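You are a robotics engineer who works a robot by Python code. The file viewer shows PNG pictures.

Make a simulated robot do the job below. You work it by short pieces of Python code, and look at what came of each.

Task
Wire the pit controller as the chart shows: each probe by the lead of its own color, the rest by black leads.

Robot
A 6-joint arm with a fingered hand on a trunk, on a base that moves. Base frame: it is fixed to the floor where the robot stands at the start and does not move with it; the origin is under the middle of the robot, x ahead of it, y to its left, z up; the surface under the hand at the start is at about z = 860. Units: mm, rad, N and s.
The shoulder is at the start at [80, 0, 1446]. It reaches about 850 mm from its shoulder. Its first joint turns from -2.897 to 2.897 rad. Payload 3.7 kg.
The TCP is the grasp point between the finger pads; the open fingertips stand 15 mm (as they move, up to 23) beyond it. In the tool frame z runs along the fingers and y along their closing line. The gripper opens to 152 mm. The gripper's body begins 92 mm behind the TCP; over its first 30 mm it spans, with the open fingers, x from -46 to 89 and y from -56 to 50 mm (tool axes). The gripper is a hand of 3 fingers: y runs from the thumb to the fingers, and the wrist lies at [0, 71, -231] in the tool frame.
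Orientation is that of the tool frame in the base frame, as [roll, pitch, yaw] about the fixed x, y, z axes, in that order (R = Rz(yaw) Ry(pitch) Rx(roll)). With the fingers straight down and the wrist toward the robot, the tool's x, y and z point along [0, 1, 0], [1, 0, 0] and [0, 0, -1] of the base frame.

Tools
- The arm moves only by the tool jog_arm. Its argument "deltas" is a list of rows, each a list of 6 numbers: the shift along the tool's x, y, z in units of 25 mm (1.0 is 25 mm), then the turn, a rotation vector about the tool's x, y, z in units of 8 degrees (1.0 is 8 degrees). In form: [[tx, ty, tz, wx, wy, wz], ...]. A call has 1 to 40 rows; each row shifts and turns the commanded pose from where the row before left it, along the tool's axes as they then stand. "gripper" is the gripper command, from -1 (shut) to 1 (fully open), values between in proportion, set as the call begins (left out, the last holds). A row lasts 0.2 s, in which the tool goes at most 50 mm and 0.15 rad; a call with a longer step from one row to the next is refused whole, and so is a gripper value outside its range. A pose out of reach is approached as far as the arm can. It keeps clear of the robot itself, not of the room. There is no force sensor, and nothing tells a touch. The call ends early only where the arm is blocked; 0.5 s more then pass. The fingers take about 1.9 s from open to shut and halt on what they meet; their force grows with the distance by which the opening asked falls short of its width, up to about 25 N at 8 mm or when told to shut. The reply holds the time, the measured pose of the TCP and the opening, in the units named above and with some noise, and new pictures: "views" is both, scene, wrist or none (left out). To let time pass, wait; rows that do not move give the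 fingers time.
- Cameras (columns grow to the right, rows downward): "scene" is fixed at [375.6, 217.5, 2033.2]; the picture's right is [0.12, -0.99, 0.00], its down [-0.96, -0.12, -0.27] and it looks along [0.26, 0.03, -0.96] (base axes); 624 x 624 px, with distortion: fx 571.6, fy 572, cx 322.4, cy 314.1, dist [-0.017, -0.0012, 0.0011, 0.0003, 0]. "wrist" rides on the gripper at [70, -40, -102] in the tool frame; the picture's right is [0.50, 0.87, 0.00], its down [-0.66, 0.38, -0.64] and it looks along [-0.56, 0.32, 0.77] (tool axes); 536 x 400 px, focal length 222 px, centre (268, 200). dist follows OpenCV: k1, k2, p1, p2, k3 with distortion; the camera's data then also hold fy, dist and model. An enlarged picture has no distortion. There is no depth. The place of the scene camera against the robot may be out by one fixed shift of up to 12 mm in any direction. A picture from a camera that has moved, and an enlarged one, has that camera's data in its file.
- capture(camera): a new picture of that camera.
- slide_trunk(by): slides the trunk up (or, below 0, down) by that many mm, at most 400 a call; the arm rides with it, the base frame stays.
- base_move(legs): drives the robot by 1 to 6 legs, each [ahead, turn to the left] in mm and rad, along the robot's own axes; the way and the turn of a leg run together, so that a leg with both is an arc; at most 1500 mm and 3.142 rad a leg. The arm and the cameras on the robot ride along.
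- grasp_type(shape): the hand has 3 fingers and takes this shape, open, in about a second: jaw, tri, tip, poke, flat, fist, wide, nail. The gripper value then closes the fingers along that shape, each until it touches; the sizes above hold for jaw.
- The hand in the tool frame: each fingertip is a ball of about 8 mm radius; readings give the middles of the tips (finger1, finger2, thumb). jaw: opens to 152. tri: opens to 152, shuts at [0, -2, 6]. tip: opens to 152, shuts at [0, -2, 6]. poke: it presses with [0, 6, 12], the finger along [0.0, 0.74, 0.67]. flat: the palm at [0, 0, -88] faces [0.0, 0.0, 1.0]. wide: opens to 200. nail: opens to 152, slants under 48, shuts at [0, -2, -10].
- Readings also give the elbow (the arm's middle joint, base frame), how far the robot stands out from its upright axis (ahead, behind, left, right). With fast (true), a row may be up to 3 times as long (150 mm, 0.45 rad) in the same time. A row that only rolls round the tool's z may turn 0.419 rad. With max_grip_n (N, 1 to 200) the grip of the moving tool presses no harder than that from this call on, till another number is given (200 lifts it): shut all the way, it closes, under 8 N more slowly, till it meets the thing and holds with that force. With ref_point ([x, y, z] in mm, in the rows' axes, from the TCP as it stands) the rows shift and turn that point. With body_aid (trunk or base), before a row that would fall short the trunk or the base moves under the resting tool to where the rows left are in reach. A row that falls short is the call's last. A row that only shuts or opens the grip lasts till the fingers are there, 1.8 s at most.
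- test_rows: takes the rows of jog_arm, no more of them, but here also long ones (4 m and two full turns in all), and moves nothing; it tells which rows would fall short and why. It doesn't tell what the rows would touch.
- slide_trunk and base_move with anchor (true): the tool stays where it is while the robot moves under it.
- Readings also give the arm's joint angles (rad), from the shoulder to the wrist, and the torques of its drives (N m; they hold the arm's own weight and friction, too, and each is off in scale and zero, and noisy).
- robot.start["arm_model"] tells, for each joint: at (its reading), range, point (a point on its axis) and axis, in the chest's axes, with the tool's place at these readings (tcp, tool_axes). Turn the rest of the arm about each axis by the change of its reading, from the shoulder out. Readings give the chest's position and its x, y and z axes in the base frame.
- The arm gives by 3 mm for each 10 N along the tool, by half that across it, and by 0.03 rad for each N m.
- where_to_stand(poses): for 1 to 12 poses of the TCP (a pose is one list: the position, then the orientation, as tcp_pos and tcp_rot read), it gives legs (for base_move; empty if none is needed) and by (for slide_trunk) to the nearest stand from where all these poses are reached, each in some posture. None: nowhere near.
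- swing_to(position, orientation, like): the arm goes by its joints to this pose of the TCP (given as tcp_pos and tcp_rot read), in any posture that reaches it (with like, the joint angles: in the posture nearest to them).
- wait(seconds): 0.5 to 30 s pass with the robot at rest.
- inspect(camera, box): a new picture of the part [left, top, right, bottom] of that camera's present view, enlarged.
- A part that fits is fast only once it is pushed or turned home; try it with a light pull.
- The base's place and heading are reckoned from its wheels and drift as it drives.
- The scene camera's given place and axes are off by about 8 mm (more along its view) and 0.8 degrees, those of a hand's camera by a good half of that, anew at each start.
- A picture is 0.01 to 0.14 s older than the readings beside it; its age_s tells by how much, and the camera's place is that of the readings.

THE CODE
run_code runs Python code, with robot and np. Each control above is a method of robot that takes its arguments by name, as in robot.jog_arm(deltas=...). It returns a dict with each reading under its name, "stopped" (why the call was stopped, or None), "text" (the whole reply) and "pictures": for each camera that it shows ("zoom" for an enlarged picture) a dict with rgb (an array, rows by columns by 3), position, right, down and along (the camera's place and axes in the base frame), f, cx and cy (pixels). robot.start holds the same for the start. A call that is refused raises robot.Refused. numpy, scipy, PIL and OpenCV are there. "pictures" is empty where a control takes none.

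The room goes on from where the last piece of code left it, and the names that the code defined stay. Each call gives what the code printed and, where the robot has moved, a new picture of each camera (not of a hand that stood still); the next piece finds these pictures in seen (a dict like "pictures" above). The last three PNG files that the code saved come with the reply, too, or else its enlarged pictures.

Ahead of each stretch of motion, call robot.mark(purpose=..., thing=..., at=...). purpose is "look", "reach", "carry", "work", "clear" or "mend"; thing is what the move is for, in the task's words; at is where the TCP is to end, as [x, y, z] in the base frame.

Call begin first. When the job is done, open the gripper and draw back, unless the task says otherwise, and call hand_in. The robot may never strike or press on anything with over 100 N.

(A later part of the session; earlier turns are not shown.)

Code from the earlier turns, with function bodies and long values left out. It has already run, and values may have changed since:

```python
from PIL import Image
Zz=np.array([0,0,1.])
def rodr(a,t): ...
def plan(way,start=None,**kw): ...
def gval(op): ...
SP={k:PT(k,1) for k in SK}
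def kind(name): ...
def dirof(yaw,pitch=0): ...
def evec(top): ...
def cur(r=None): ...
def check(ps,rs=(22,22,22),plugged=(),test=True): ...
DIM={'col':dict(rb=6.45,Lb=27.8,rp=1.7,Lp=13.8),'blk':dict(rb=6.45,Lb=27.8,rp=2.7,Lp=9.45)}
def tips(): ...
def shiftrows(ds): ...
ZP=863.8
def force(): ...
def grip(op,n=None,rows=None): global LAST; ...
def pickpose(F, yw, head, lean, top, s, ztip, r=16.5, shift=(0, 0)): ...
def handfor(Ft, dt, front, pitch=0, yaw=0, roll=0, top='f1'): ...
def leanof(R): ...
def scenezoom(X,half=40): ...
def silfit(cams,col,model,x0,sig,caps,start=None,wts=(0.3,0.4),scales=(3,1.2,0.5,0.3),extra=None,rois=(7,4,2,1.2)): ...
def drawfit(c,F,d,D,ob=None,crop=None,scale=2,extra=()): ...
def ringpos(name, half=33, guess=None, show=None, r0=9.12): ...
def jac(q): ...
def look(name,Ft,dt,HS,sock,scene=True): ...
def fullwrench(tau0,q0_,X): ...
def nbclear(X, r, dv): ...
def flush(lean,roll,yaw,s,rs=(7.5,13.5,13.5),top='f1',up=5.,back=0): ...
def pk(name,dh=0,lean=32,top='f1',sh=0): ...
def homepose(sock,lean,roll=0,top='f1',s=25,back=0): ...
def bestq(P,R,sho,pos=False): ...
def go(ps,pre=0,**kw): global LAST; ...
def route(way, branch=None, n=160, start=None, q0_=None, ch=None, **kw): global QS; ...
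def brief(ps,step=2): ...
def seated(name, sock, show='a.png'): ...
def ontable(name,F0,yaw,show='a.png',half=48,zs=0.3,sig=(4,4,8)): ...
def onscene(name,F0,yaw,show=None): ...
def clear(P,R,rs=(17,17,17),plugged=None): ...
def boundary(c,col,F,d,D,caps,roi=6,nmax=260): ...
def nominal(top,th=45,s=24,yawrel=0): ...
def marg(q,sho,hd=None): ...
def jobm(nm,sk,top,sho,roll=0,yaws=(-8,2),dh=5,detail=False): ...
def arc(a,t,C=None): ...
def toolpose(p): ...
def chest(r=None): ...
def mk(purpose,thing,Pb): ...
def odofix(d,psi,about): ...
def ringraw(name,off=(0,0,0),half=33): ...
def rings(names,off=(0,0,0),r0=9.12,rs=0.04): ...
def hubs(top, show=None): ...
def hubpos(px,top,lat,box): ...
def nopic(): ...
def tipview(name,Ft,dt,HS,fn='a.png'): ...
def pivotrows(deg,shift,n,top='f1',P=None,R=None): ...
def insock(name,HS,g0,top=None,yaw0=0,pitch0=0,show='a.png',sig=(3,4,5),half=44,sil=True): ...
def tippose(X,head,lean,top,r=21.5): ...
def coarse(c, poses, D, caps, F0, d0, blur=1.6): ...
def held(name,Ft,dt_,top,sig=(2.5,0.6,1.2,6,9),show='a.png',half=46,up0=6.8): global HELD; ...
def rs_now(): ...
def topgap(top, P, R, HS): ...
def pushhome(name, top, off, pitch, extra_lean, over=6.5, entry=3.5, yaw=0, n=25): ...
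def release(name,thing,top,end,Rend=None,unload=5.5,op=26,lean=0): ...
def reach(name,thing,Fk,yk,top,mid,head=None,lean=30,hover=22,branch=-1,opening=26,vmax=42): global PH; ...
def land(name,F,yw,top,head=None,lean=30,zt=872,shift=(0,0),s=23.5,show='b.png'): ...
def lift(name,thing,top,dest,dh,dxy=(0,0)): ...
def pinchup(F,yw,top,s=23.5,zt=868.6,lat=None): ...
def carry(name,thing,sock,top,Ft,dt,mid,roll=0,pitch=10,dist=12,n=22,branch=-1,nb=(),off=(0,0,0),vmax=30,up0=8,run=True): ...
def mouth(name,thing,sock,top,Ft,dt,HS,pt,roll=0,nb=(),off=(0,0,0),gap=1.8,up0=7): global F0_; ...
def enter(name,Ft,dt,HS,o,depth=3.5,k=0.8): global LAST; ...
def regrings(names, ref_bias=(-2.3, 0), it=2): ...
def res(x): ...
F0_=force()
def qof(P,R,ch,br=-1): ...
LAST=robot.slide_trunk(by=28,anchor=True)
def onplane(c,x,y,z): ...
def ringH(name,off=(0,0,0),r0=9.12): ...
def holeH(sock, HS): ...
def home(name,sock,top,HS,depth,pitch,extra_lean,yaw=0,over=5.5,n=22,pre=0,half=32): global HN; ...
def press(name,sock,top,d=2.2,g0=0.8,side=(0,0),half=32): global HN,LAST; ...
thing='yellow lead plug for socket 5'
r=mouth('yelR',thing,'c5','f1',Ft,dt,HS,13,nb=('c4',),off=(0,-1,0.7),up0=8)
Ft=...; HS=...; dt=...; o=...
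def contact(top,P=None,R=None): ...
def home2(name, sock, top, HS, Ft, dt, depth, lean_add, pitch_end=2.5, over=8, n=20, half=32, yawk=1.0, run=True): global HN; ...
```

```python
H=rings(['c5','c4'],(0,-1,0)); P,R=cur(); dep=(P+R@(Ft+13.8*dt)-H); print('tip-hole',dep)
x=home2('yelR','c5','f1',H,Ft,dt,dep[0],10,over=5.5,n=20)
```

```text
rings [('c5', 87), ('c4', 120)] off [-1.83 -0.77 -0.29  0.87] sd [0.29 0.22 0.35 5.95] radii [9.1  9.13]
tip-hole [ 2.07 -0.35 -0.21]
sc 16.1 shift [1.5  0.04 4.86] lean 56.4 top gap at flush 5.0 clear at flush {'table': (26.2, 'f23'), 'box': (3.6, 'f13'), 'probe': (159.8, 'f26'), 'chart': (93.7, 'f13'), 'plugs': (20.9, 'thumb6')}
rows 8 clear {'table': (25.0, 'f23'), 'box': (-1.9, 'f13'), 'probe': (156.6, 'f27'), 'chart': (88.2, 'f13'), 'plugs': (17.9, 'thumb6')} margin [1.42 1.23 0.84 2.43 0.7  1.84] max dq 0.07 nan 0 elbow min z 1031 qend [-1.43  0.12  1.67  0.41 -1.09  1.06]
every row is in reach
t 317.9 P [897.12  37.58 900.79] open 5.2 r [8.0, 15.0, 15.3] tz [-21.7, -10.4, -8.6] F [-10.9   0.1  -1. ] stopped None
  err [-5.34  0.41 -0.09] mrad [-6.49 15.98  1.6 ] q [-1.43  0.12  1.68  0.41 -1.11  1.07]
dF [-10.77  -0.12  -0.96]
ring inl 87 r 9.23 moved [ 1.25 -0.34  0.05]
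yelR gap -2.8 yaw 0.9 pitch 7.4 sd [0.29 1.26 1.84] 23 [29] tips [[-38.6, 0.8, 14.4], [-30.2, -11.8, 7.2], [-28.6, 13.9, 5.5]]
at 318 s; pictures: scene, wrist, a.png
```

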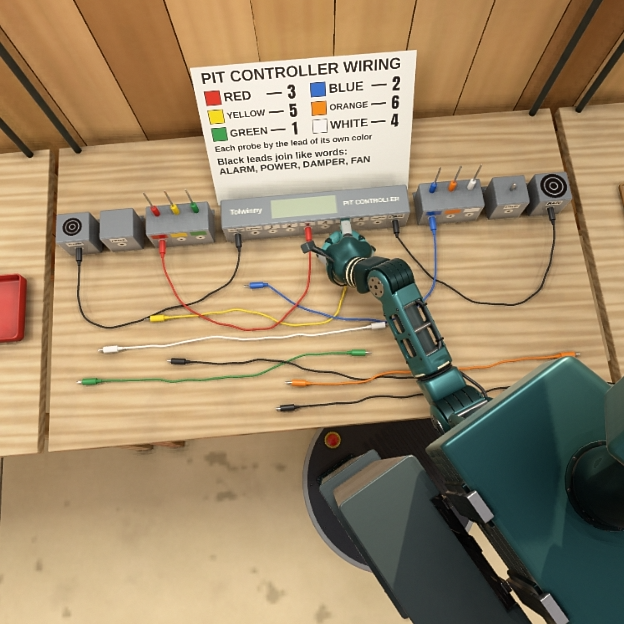

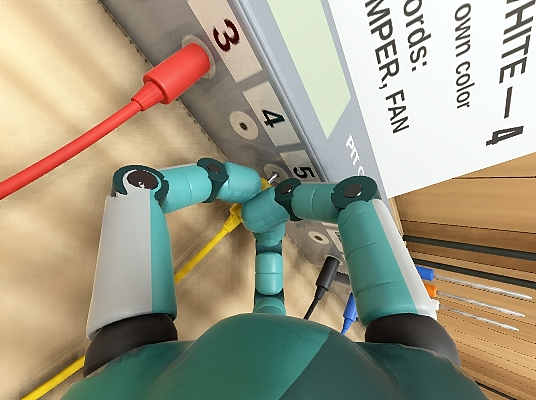

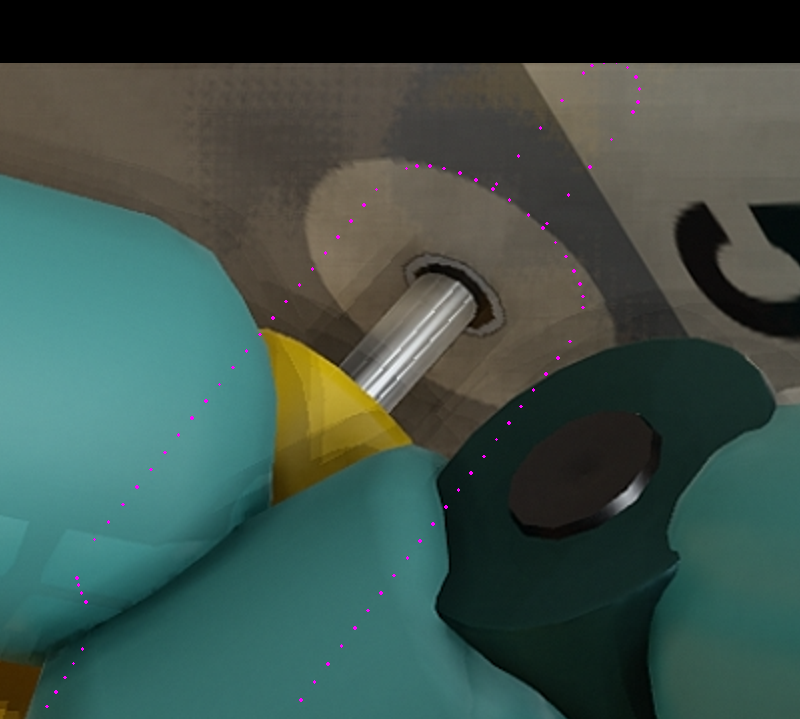

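```python
print(LAST['fingertips'])
for p0 in (5,15,25):
    x=insock('yelR',HN,11,'f1',pitch0=p0,show='a.png' if p0==15 else None,sig=(3,5,10))
cs=scenezoom(SP['c5']-[25,0,0],40); Image.fromarray(cs['rgb']).resize((936,936),Image.BICUBIC).save('b.png')
```

```text
[[-7.1, -3.6, -21.7], [-13.1, 7.4, -10.4], [-0.5, -15.3, -8.6]]
yelR gap 12.2 yaw -3.3 pitch 1.0 sd [0.29 0.91 1.33] 34 [40] tips [[-24.9, -2.2, 10.4], [-14.8, -14.3, 4.1], [-15.0, 11.7, 2.6]]
yelR gap 10.2 yaw -1.3 pitch 10.8 sd [0.14 0.62 0.93] 43 [44] tips [[-24.7, -0.7, 16.1], [-16.3, -12.9, 8.5], [-15.8, 12.7, 6.9]]
yelR gap 10.5 yaw 1.2 pitch 23.4 sd [0.14 0.6  0.88] 32 [39] tips [[-19.9, 1.1, 21.7], [-13.9, -10.6, 13.3], [-12.7, 13.1, 11.3]]
at 318 s; pictures: a.png, b.png
```

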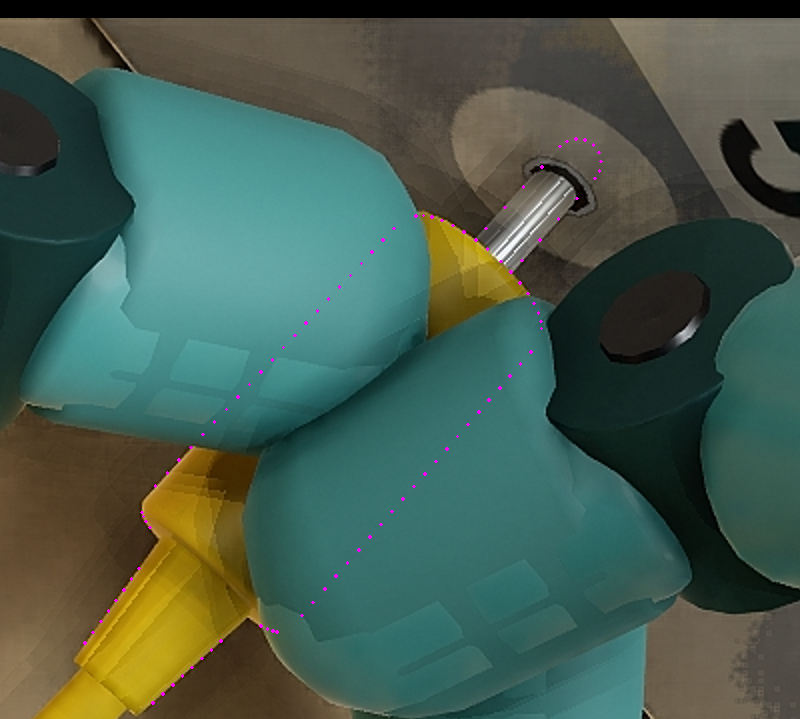

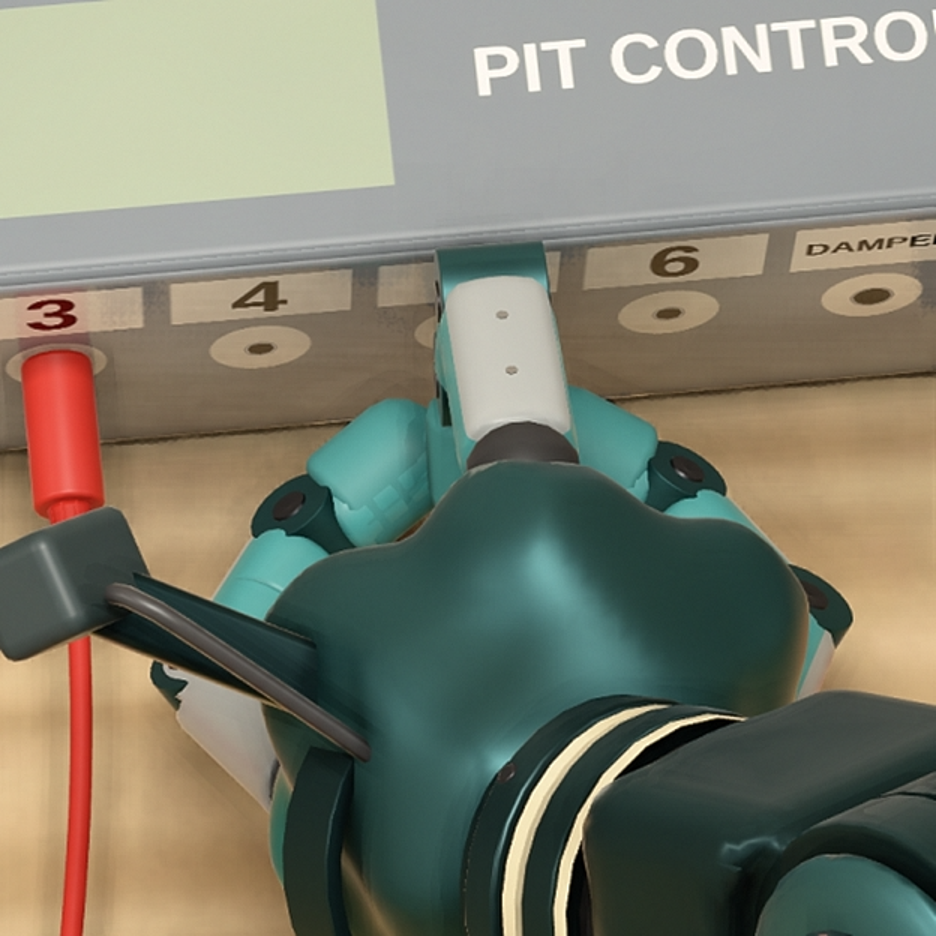

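```python
x=insock('yelR',HN,10.2,'f1',pitch0=11,show=None); P,R=cur(); d_=dirof(x[1],x[2]); F_=HN+[0,x[3],x[4]]-x[0]*d_; Ft=R.T@(F_-P); dt=R.T@d_
Pd,Rd=handfor(Ft,dt,[850,2,864.6],-2,-25,top='f1'); print(Pd,leanof(Rd),clear(Pd,Rd,(2,15,15)))
ps=plan([(P+[-9,0,-0.7],R),(P+[-22,-3,-4],R),(Pd+[3,3,12],Rd),(Pd-[4.5,0,0],Rd)],vmax=13,v0=5,v1=3,acc=4); brief(ps,1)
ok=check(ps,(2,15,15))
```

```text
yelR gap 10.2 yaw -1.3 pitch 10.8 sd [0.14 0.6  0.9 ] 42 [44] tips [[-24.7, -0.7, 16.1], [-16.3, -12.9, 8.5], [-15.8, 12.7, 6.9]]
[846.82   3.57 871.33] 42.7 {'table': (2.2, 'f23'), 'box': (40.4, 'f17'), 'probe': (162.1, 'f17'), 'chart': (130.5, 'f17'), 'plugs': (53.7, 'thumb7')}
[(897, 37, 901, 56), (891, 37, 900, 56), (880, 36, 898, 56), (869, 30, 894, 55), (863, 24, 892, 52), (861, 19, 891, 48), (857, 13, 888, 44), (849, 6, 883, 43), (845, 4, 876, 43), (842, 4, 871, 43)]
rows 9 clear {'table': (2.2, 'f23'), 'box': (1.7, 'f13'), 'probe': (159.7, 'f26'), 'chart': (91.8, 'f13'), 'plugs': (20.6, 'thumb6')} margin [1.33 1.19 0.79 2.46 0.8  1.3 ] max dq 0.18 nan 0 elbow min z 1029 qend [-1.53  0.07  1.76  0.14 -1.17  1.7 ]
every row is in reach
at 318 s; pictures: scene, wrist, 1961_zoom.png
```

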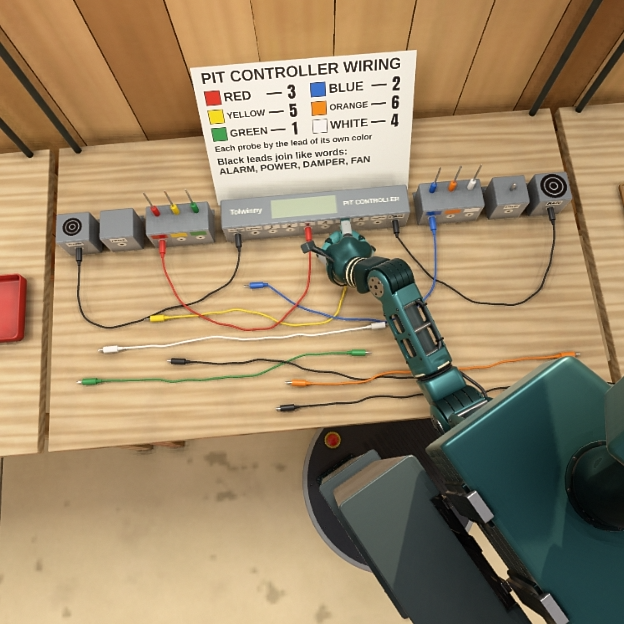

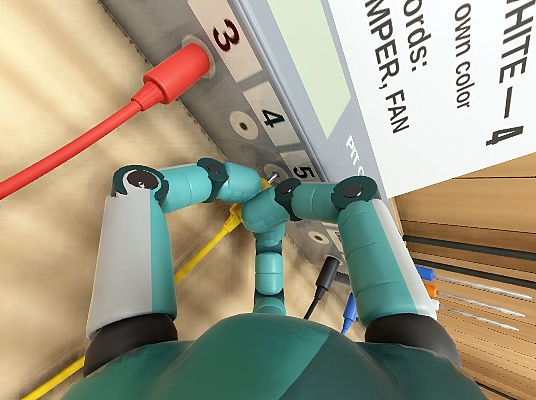

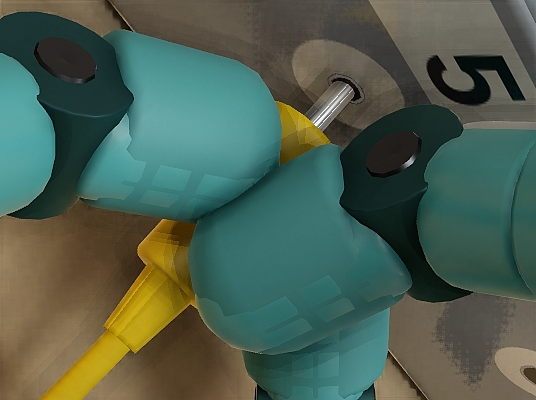

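```python
ps=plan([(P+[-10,0,-0.7],R),(P+[-24,-3,-4],R),(Pd+[-1,3,13],Rd),(Pd+[-4.5,0,2],Rd)],vmax=13,v0=5,v1=3,acc=4)
mk('mend',thing,Pd); go(ps,max_grip_n=8)
Ft,dt=held('yelR',Ft,dt,'f1',up0=7.7,sig=(3,0.8,2,6,12)); print(HELD['F'],tips())
```

```text
t 320.5 P [851.32   4.24 874.64] open 8.2 r [3.7, 15.0, 14.5] tz [-12.7, -10.4, -10.0] F [ 1.2  0.3 -0.8] stopped None
  err [9.   0.67 1.32] mrad [  5.87 -14.72  -0.71] q [-1.52  0.08  1.75  0.15 -1.16  1.68]
yelR coarse [ 0.27  0.95 -1.01  2.19  3.33] 65 edge [ 0.28  0.49 -1.81  3.11  5.59] inl 56 [58] | s 15.4 yaw -22.0 pitch 4.2 th_rel 39.1 yaw_rel 2.1
[855.03   3.17 868.85] [[845.76   6.62 886.4 ]
 [834.44  -2.45 876.8 ]
 [845.88  20.76 877.51]]
at 320 s; pictures: scene, wrist, a.png
```

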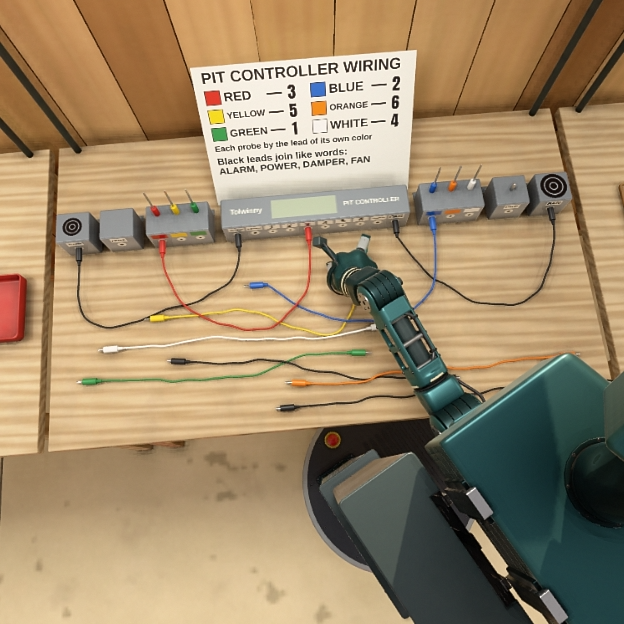

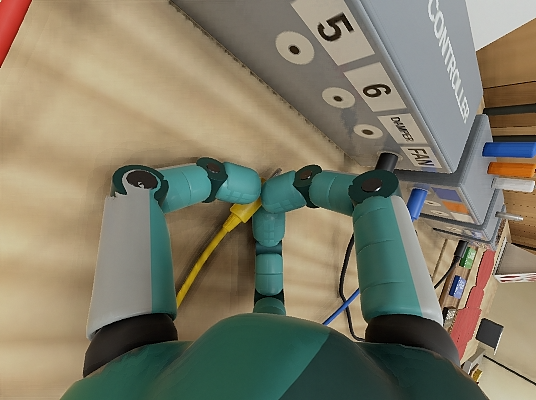

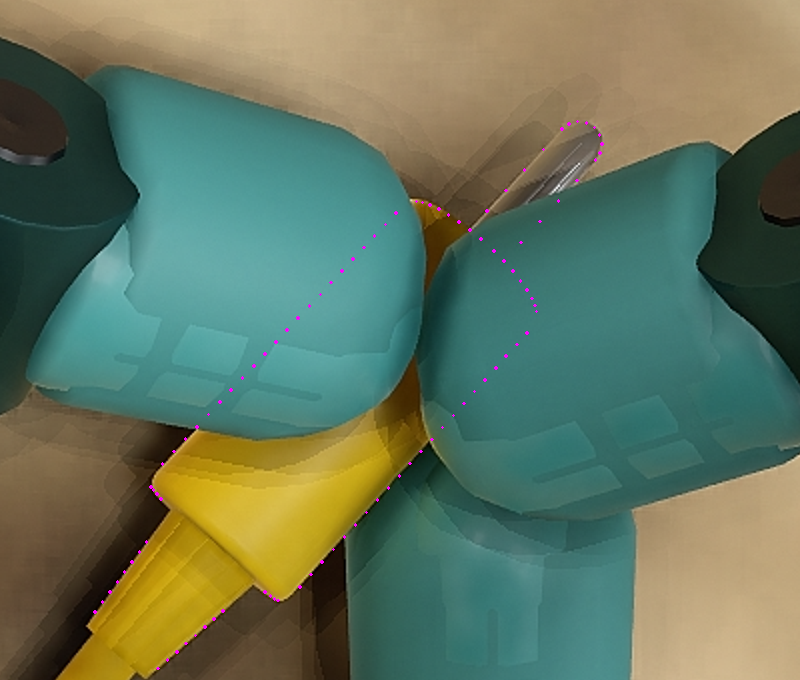

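```python
LAST=robot.jog_arm(deltas=shiftrows([[0,0,-3.2]]))
Fg=HELD['F'].copy(); Fg[2]=ZP; P,R=cur()
Ph,Rh=pickpose(Fg,-22,-22,30,'f1',23.7,872.0)
ps=plan([(Ph,Rh)],vmax=6,wmax=0.08,v0=3,v1=3,acc=4)
if check(ps,(21,)*3):
    go(ps,pre=1,gripper=gval(26),max_grip_n=200); F1,yw1=ontable('yelR',Fg,-22,sig=(4,4,10))
    T=tips(); d=dirof(yw1); print('tips',[np.round([(t-F1)@d,(t-F1)@np.cross(Zz,d),t[2]],1).tolist() for t in T])
```

```text
rows 4 clear {'table': (0.3, 'f23'), 'box': (25.0, 'f17'), 'probe': (151.7, 'f17'), 'chart': (115.1, 'f17'), 'plugs': (49.4, 'thumb7')} margin [1.34 1.23 0.82 2.51 0.62 1.32] max dq 0.07 nan 0 elbow min z 1032 qend [-1.43  0.18  1.71  0.35 -1.39  1.66]
every row is in reach
t 323.5 P [844.3    6.57 866.43] open 27.8 r [20.7, 24.7, 21.8] tz [-9.4, -9.0, -9.8] F [ 0.4 -0.7  0.5] stopped None
  err [ 0.07 -0.97 -2.59] mrad [-4.72 -0.36  4.31] q [-1.43  0.17  1.71  0.35 -1.39  1.66]
yelR sil [856.19   3.74  -7.27 862.25] [456] [409] edge [856.14   3.75  -7.31 862.16] 63 63
tips [[0.7, -2.0, 884.9], [-32.4, -15.3, 867.9], [-21.7, 23.0, 869.1]]
at 323 s; pictures: scene, wrist, a.png
```

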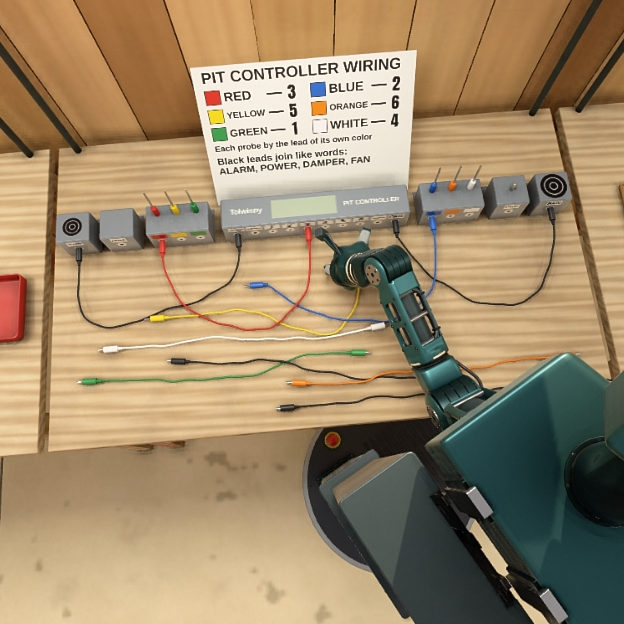

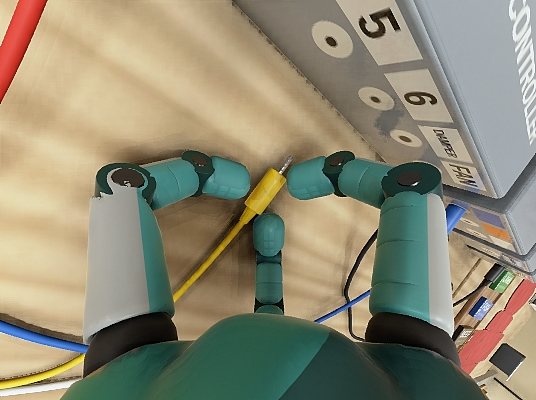

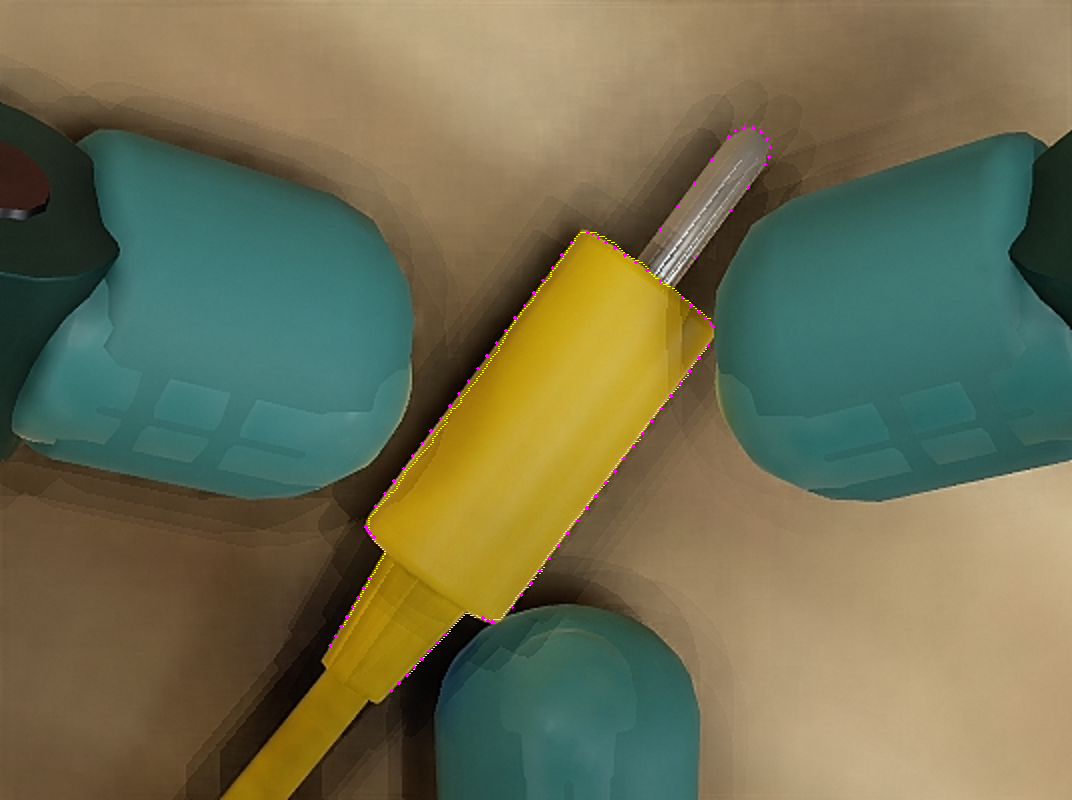

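```python
def square(name,F,yw,top,dh=0,s=23.7,h=7.0):
    Ph,Rh=pickpose(F,yw,yw+dh,30,top,s,F[2]+h)
    ps=plan([(Ph,Rh)],vmax=6,wmax=0.09,v0=3,v1=3,acc=4)
    if not check(ps,(21,)*3): return None
    go(ps); F1,yw1=ontable(name,F,yw,show='b.png',sig=(2,2,4),zs=1.0)
    T=tips(); d=dirof(yw1); print('tips',[np.round([(t-F1)@d,(t-F1)@np.cross(Zz,d),t[2]-F1[2]],1).tolist() for t in T]); return F1,yw1
def pinch2(F,yw,top,s=23.7,h=4.6,lat=None):
    P,R=cur(); idx=[i for i,nm in enumerate(('f1','f2','thumb')) if nm!=top]; z0=tips()[idx,2].mean()-F[2]
    pinchup(F,yw,top,s=s,zt=F[2]+h,lat=lat); z1=tips()[idx,2].mean()-F[2]; print('tips over plug axis',round(z0,1),'->',round(z1,1)); return z1
F1,yw1=square('yelR',F1,yw1,'f1')
z1=pinch2(F1,yw1,'f1')
if z1<7.3:
    r=lift('yelR',thing,'f1',SP['c5']-[30,0,0],3,(6,14))
    if r: Ft,dt=r
```

```text
rows 4 clear {'table': (0.7, 'f23'), 'box': (22.6, 'f17'), 'probe': (151.2, 'f17'), 'chart': (112.7, 'f17'), 'plugs': (52.7, 'thumb7')} margin [1.43 1.32 0.86 2.37 0.5  1.35] max dq 0.08 nan 0 elbow min z 1039 qend [-1.35  0.18  1.7   0.49 -1.51  1.36]
every row is in reach
t 324.7 P [845.57   6.61 867.57] open 26.6 r [20.7, 20.6, 21.8] tz [-9.4, -10.0, -9.8] F [-0.6 -0.6  0.6] stopped None
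  err [0.99 1.37 1.4 ] mrad [-0.54 -5.22 -3.92] q [-1.36  0.18  1.7   0.48 -1.51  1.37]
yelR sil [857.22   4.21  -7.2  862.97] [408] [379] edge [856.92   4.83  -7.46 863.8 ] 57 57
tips [[1.6, 0.2, 22.3], [-24.9, -17.9, 7.5], [-26.2, 18.9, 6.5]]
shift [-0.8  -0.42  0.  ] sink 2.412191103567693
t 326.5 P [844.35   5.19 867.41] open 9.4 r [6.0, 15.7, 15.1] tz [-12.9, -8.8, -9.6] F [2.9 1.3 2.3] stopped None
tip z [881.56 871.37 872.23]
tips over plug axis 7.0 -> 8.0
at 327 s; pictures: scene, wrist, b.png
```

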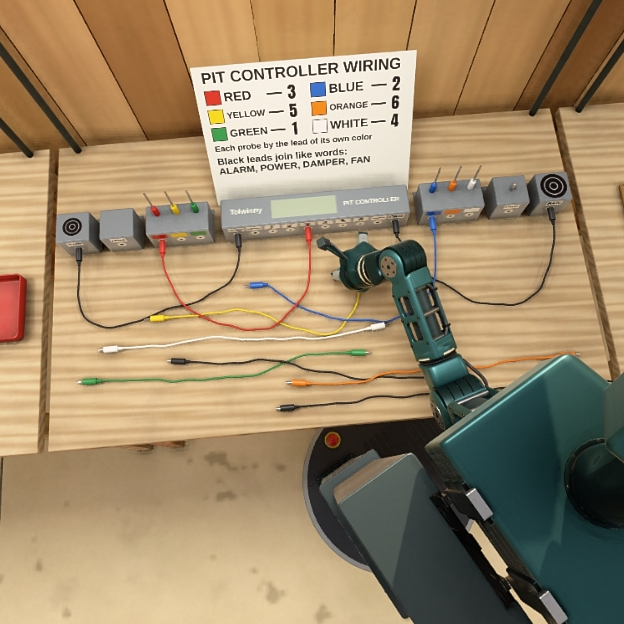

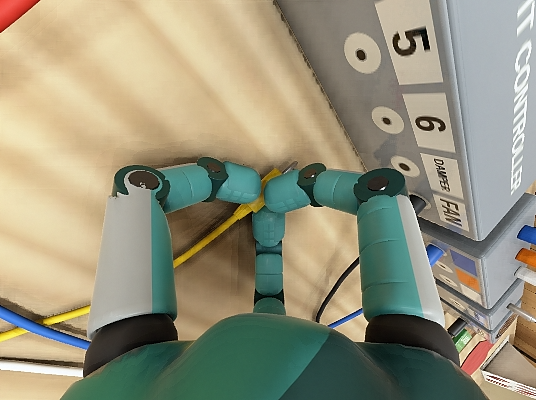

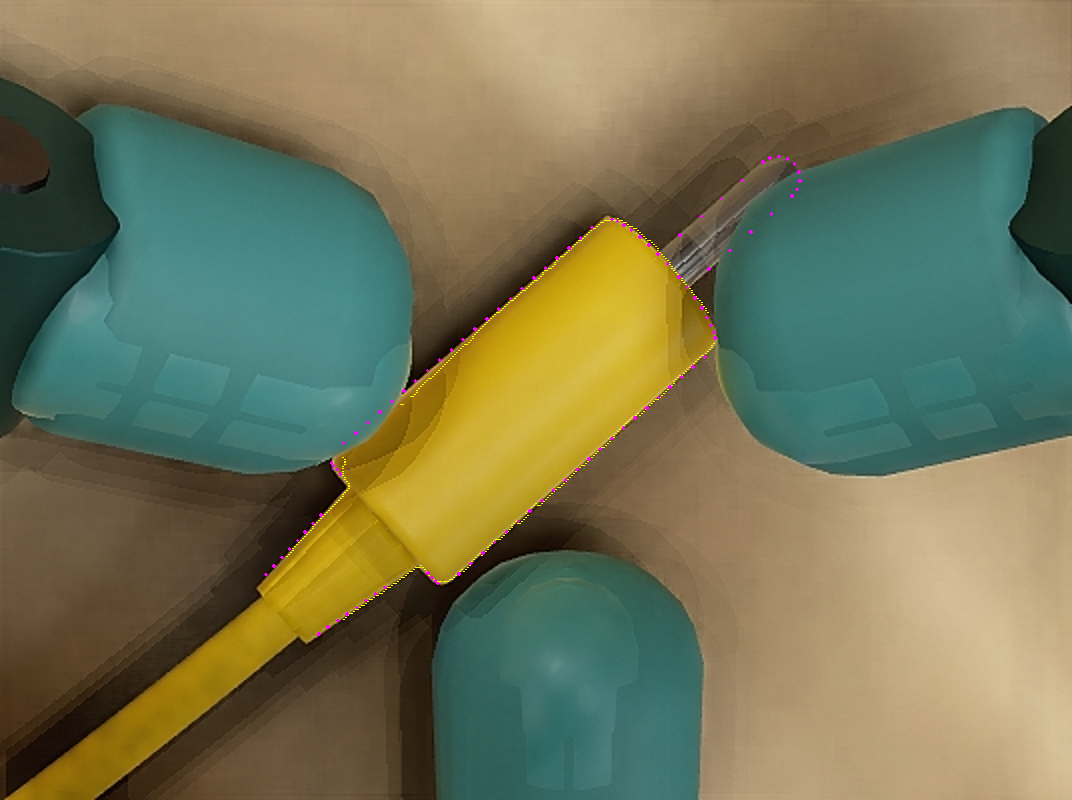

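```python
grip(21,200,shiftrows([[0,0,-0.8],[0,0,-0.8],[0,0,0]])); print(tips()[:,2])
```

```text
t 328.2 P [845.37   5.88 865.46] open 21.8 r [12.6, 20.7, 21.2] tz [-13.4, -9.8, -10.3] F [-1.2  1.   7.2] stopped None
[883.33 868.6  869.52]
at 328 s; pictures: scene, wrist
```

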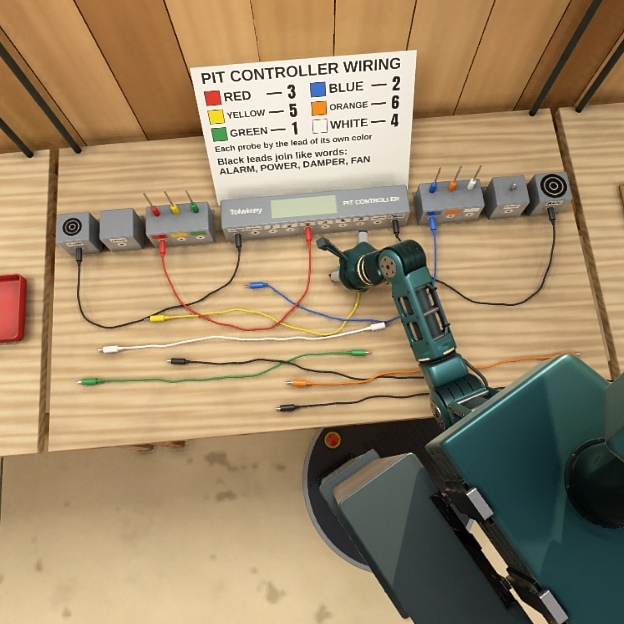

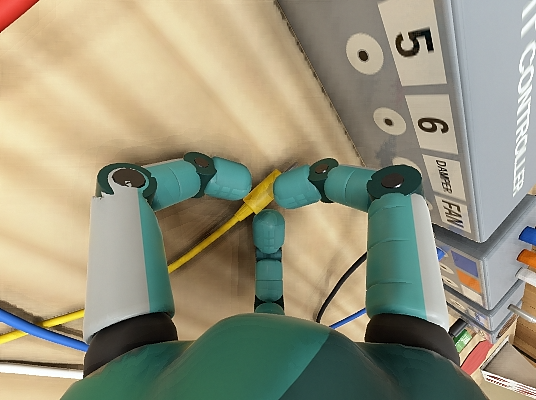

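```python
F1,yw1=ontable('yelR',F1,yw1,show='b.png',sig=(2,2,4),zs=1.0)
T=tips(); d=dirof(yw1); print('tips',[np.round([(t-F1)@d,(t-F1)@np.cross(Zz,d),t[2]-F1[2]],1).tolist() for t in T])
s_=-(np.mean(T[1:],0)-F1)@d-2.6
if 21.5<s_<26.5:
    grip(0,5,shiftrows([[0,0,0.3],[0,0,0],[0,0,0]])); print(tips()[:,2]-F1[2])
    r=lift('yelR',thing,'f1',SP['c5']-[30,0,0],3,(6,14))
    if r: Ft,dt=r
```

```text
yelR sil [857.61   3.24  -5.95 862.67] [363] [295] edge [857.41   3.88  -6.49 863.71] 45 45
tips [[-8.0, 1.2, 19.6], [-26.7, -16.8, 4.9], [-25.5, 19.7, 5.8]]
t 329.3 P [845.3    5.78 865.14] open 11.3 r [10.3, 15.4, 14.0] tz [-12.1, -9.8, -9.7] F [ 0.6 -0.3  3.8] stopped None
[17.06  6.3   6.49]
rows 4 clear {'table': (1.0, 'f23'), 'box': (24.7, 'f17'), 'probe': (157.0, 'f17'), 'chart': (110.9, 'f17'), 'plugs': (59.9, 'thumb4')} margin [1.49 1.33 0.8  2.37 0.42 1.61] max dq 0.03 nan 0 elbow min z 1039 qend [-1.37  0.21  1.76  0.49 -1.59  1.37]
every row is in reach
t 330.5 P [849.52  18.75 897.68] open 9.7 r [9.3, 15.7, 14.7] tz [-12.8, -9.8, -9.0] F [ 0.5 -0.8 -0.8] stopped None
  err [-1.78 -1.03 -0.46] mrad [-1.79  1.34  0.11] q [-1.38  0.21  1.77  0.48 -1.59  1.38]
yelR coarse [ 1.4  -0.07  1.99 -1.06 -2.18] 61 edge [ 1.34 -0.37  1.97 -0.81 -2.05] inl 54 [55] | s 24.4 yaw -5.4 pitch -6.4 th_rel 38.1 yaw_rel -0.8
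at 331 s; pictures: scene, wrist, b.png, a.png
```

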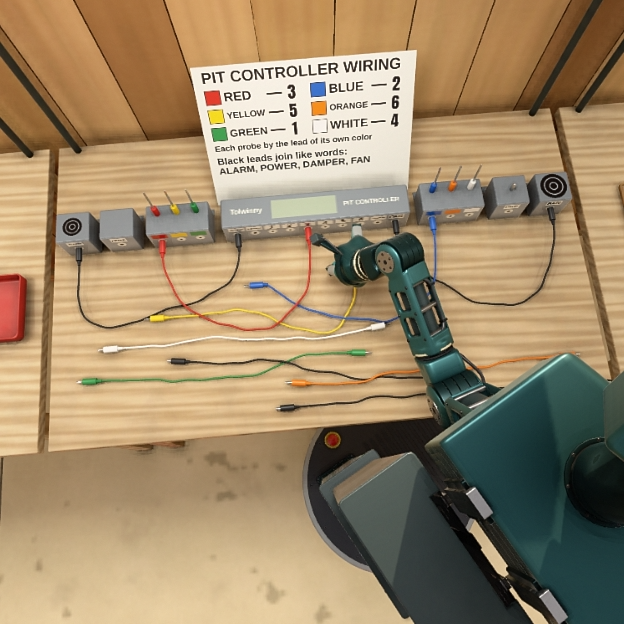

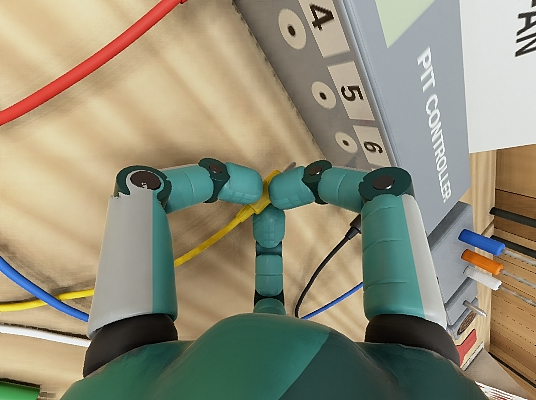

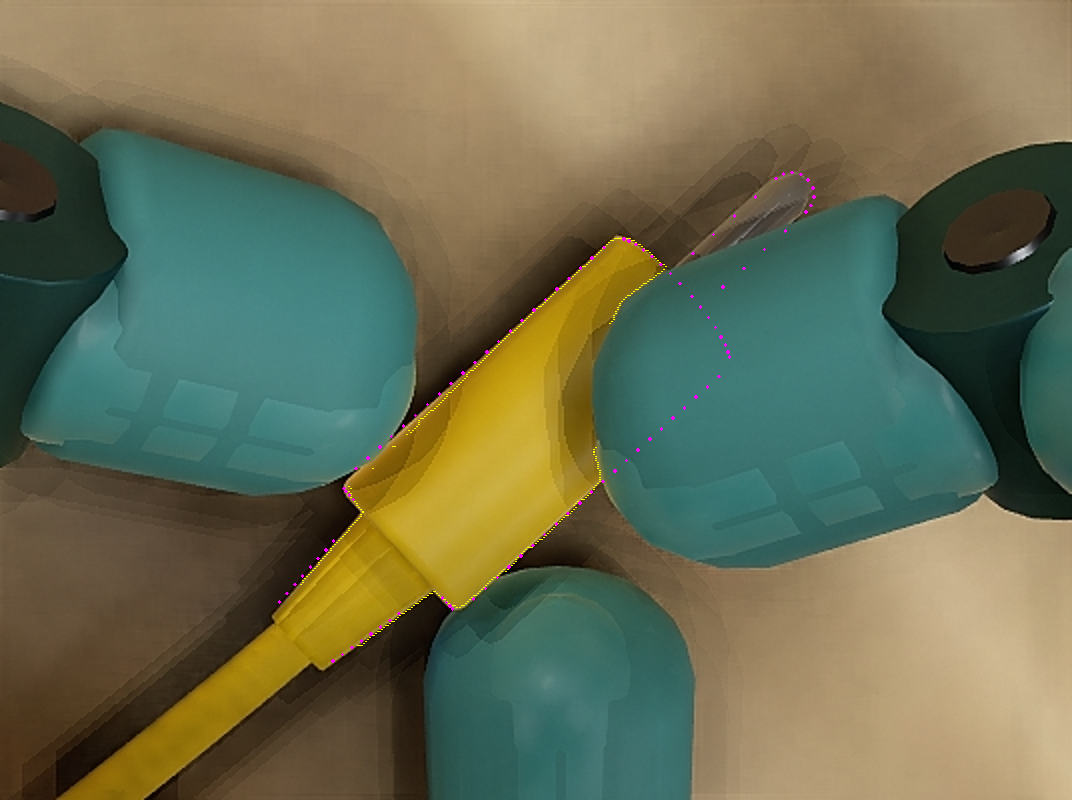

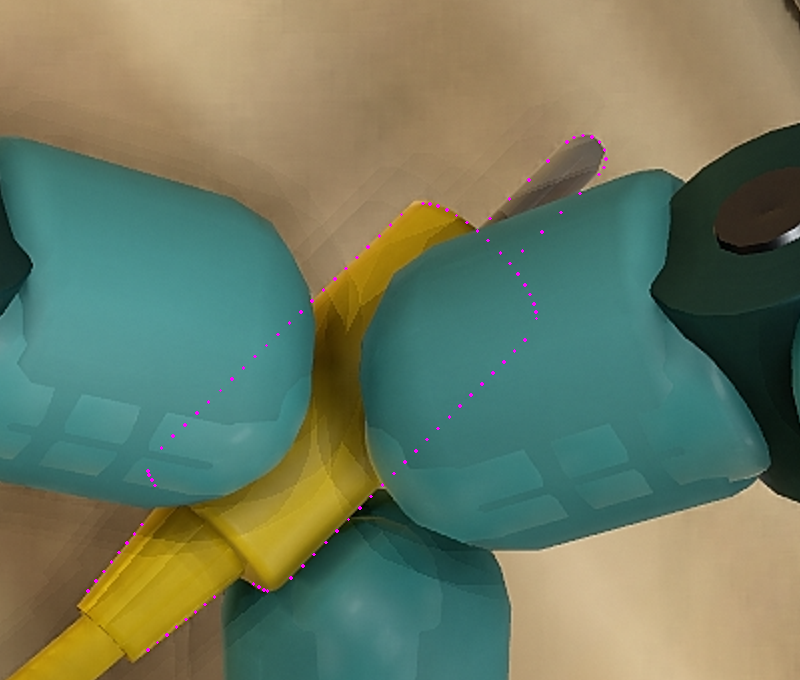

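```python
Lp=13.8; Pa,Ra=handfor(Ft,dt,HS-(Lp+11)*dirof(0,12),12,top='f1'); P,R=cur()
ps=plan([(Pa+[-8,-3,0.5],Ra),(Pa,Ra)],vmax=12,wmax=0.1,v0=5,v1=3,acc=4); brief(ps,1)
if check(ps,rs_now()):
    mk('carry',thing,Pa); go(ps,max_grip_n=18)
    Ft,dt=held('yelR',Ft,dt,'f1',up0=5.7,sig=(2.5,0.6,1.3,6,10)); HS=rings(['c5','c4'],(0,-1,0)); print('tip-hole',HELD['F']+Lp*HELD['d']-HS)
    print('top gap at flush by pitch',[(pt,leanof(handfor(Ft,dt,HS,pt,top='f1')[1]),topgap('f1',*handfor(Ft,dt,HS,pt,top='f1'),HS)) for pt in (0,6,12,18)])
```

```text
[(850, 19, 898, 32), (850, 19, 897, 34), (850, 20, 897, 38), (852, 23, 895, 43), (858, 29, 894, 48), (865, 35, 892, 50), (872, 38, 892, 50), (876, 40, 892, 50)]
rows 7 clear {'table': (19.4, 'f23'), 'box': (16.1, 'f13'), 'probe': (169.1, 'f17'), 'chart': (106.3, 'f13'), 'plugs': (33.6, 'thumb4')} margin [1.43 1.22 0.74 2.38 0.42 1.63] max dq 0.1 nan 0 elbow min z 1030 qend [-1.44  0.11  1.73  0.42 -1.22  1.12]
every row is in reach
t 332.4 P [876.39  41.75 892.34] open 8.1 r [3.8, 14.9, 13.8] tz [-14.7, -8.8, -10.3] F [ 2.2  1.  -1.5] stopped None
  err [0.68 2.2  0.73] mrad [5.61 1.96 0.46] q [-1.44  0.11  1.72  0.43 -1.22  1.12]
yelR coarse [ 0.13 -0.63 -0.4   1.16  0.95] 64 edge [ 0.08 -0.38  0.21  0.25  0.01] inl 51 [52] | s 24.6 yaw 0.2 pitch 11.9 th_rel 38.0 yaw_rel -0.6
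rings [('c5', 101), ('c4', 120)] off [-0.29  0.08  1.81  1.3 ] sd [0.33 0.22 0.31 6.18] radii [9.09 9.14]
tip-hole [-9.5   2.84 -3.39]
top gap at flush by pitch [(0, 38.0, -8.8), (6, 44.0, -4.9), (12, 50.0, -1.5), (18, 56.0, 1.8)]
at 332 s; pictures: scene, wrist, a.png
```

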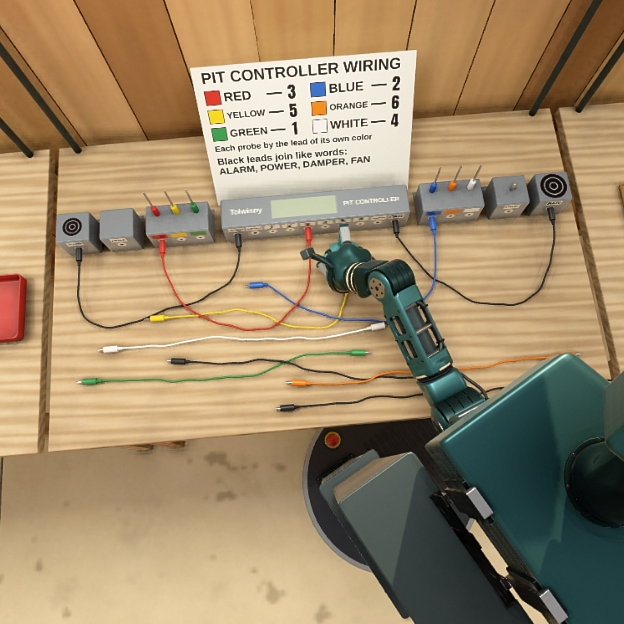

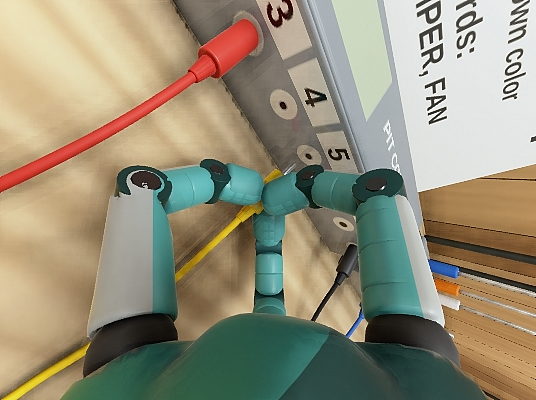

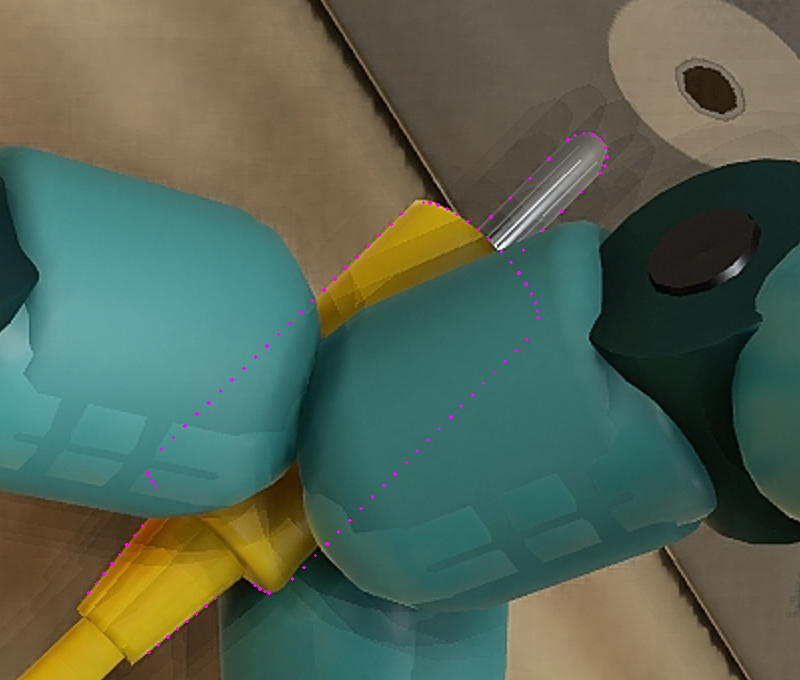

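```python
r=mouth('yelR',thing,'c5','f1',Ft,dt,HS,5.5,nb=('c4',),off=(0,-0.5,0.7),up0=5.6)
if r: Ft,dt,HS,o=r
```

```text
rows 4 clear {'table': (20.3, 'f23'), 'box': (6.9, 'f14'), 'probe': (167.9, 'f26'), 'chart': (93.0, 'f17'), 'plugs': (28.9, 'thumb5')} margin [1.43 1.26 0.84 2.41 0.63 1.82] max dq 0.07 nan 0 elbow min z 1033 qend [-1.41  0.19  1.7   0.45 -1.38  1.18]
every row is in reach
t 333.7 P [883.5   36.76 897.93] open 8.2 r [3.8, 14.9, 13.8] tz [-14.7, -8.8, -10.3] F [ 2.9  0.4 -2.1] stopped None
  err [-0.42 -2.26 -0.63] mrad [-1.56 -1.21  0.96] q [-1.4   0.19  1.7   0.45 -1.38  1.17]
yelR coarse [ 0.09 -0.02  0.42 -1.12 -2.88] 60 edge [ 0.1  -0.49  0.04  0.28 -0.7 ] inl 51 [52] | s 24.8 yaw 0.3 pitch 4.9 th_rel 38.7 yaw_rel -0.3
rings [('c5', 93), ('c4', 120)] off [-1.37 -0.71  0.24  0.99] sd [0.28 0.21 0.35 5.92] radii [9.1  9.14]
tip-hole [-0.99 -1.39  0.28] across the view -1.35 top gap now 9.5
at 334 s; pictures: scene, wrist, a.png
```

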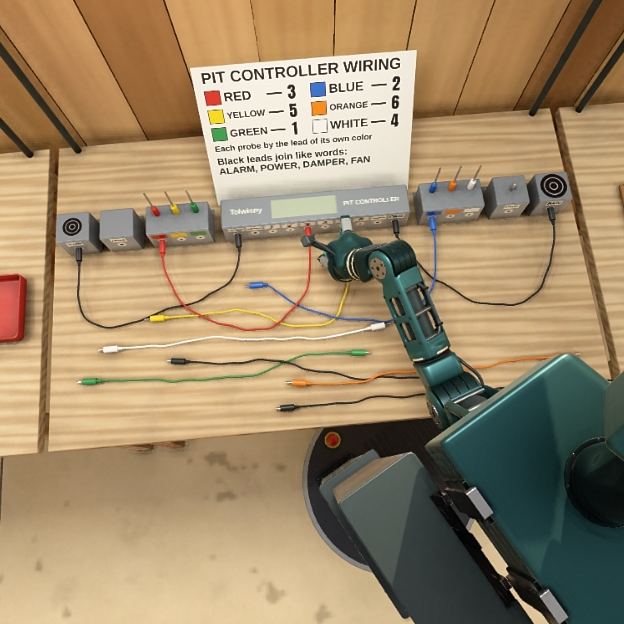

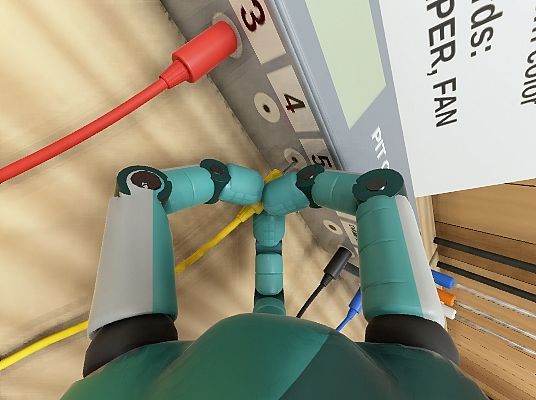

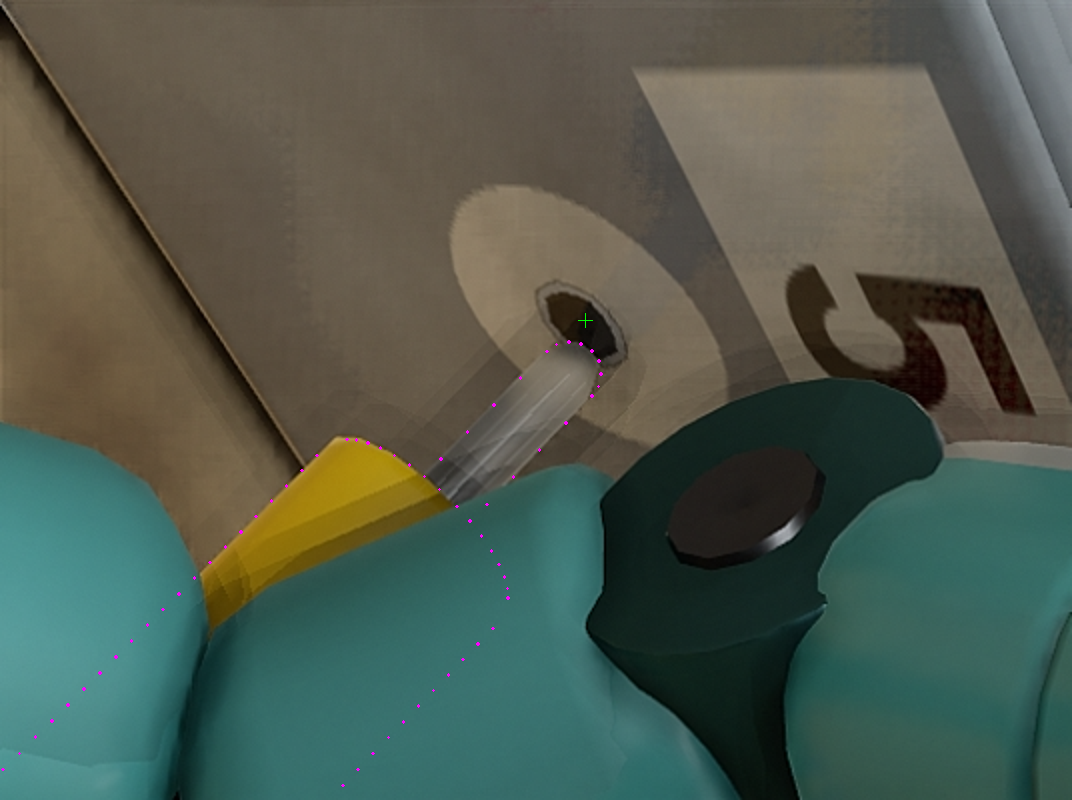

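```python
def enter2(name,sock,Ft,dt,HS,o,depth,nb=(),k=0.9,off=None):
    global LAST
    P,R=cur(); c=np.array([0,-o[1],-o[2]])*k; a=-o[0]+depth; f=max(0,-o[0]-0.8); n=int(np.ceil((a-f)/2.6)); zs=0.04
    LAST=robot.jog_arm(deltas=shiftrows([c+[f,0,0]]+[[(a-f)/n,0,zs*(a-f)/n]]*n)); P2,R2=cur()
    try: H=rings([sock]+list(nb),HS-SP[sock])
    except IndexError: H=holeH(sock,HS)
    o2=P2+R2@(Ft+DIM[kind(name)]['Lp']*dt)-H
    print('dF',force()-F0_,'tip-hole',o2,'r',np.round(rs_now(),1)); tipview(name,Ft,dt,H); return H,o2
HS,o=enter2('yelR','c5',Ft,dt,HS,o,6.3,nb=('c4',))
```

```text
rings [('c5', 69), ('c4', 120)] off [-2.44 -0.77  1.52  0.54] sd [0.29 0.23 0.37 5.89] radii [9.12 9.12]
dF [-7.96 -0.05  1.69] tip-hole [ 3.32  0.54 -1.28] r [ 3.7 14.9 13.8]
at 335 s; pictures: scene, wrist, a.png
```

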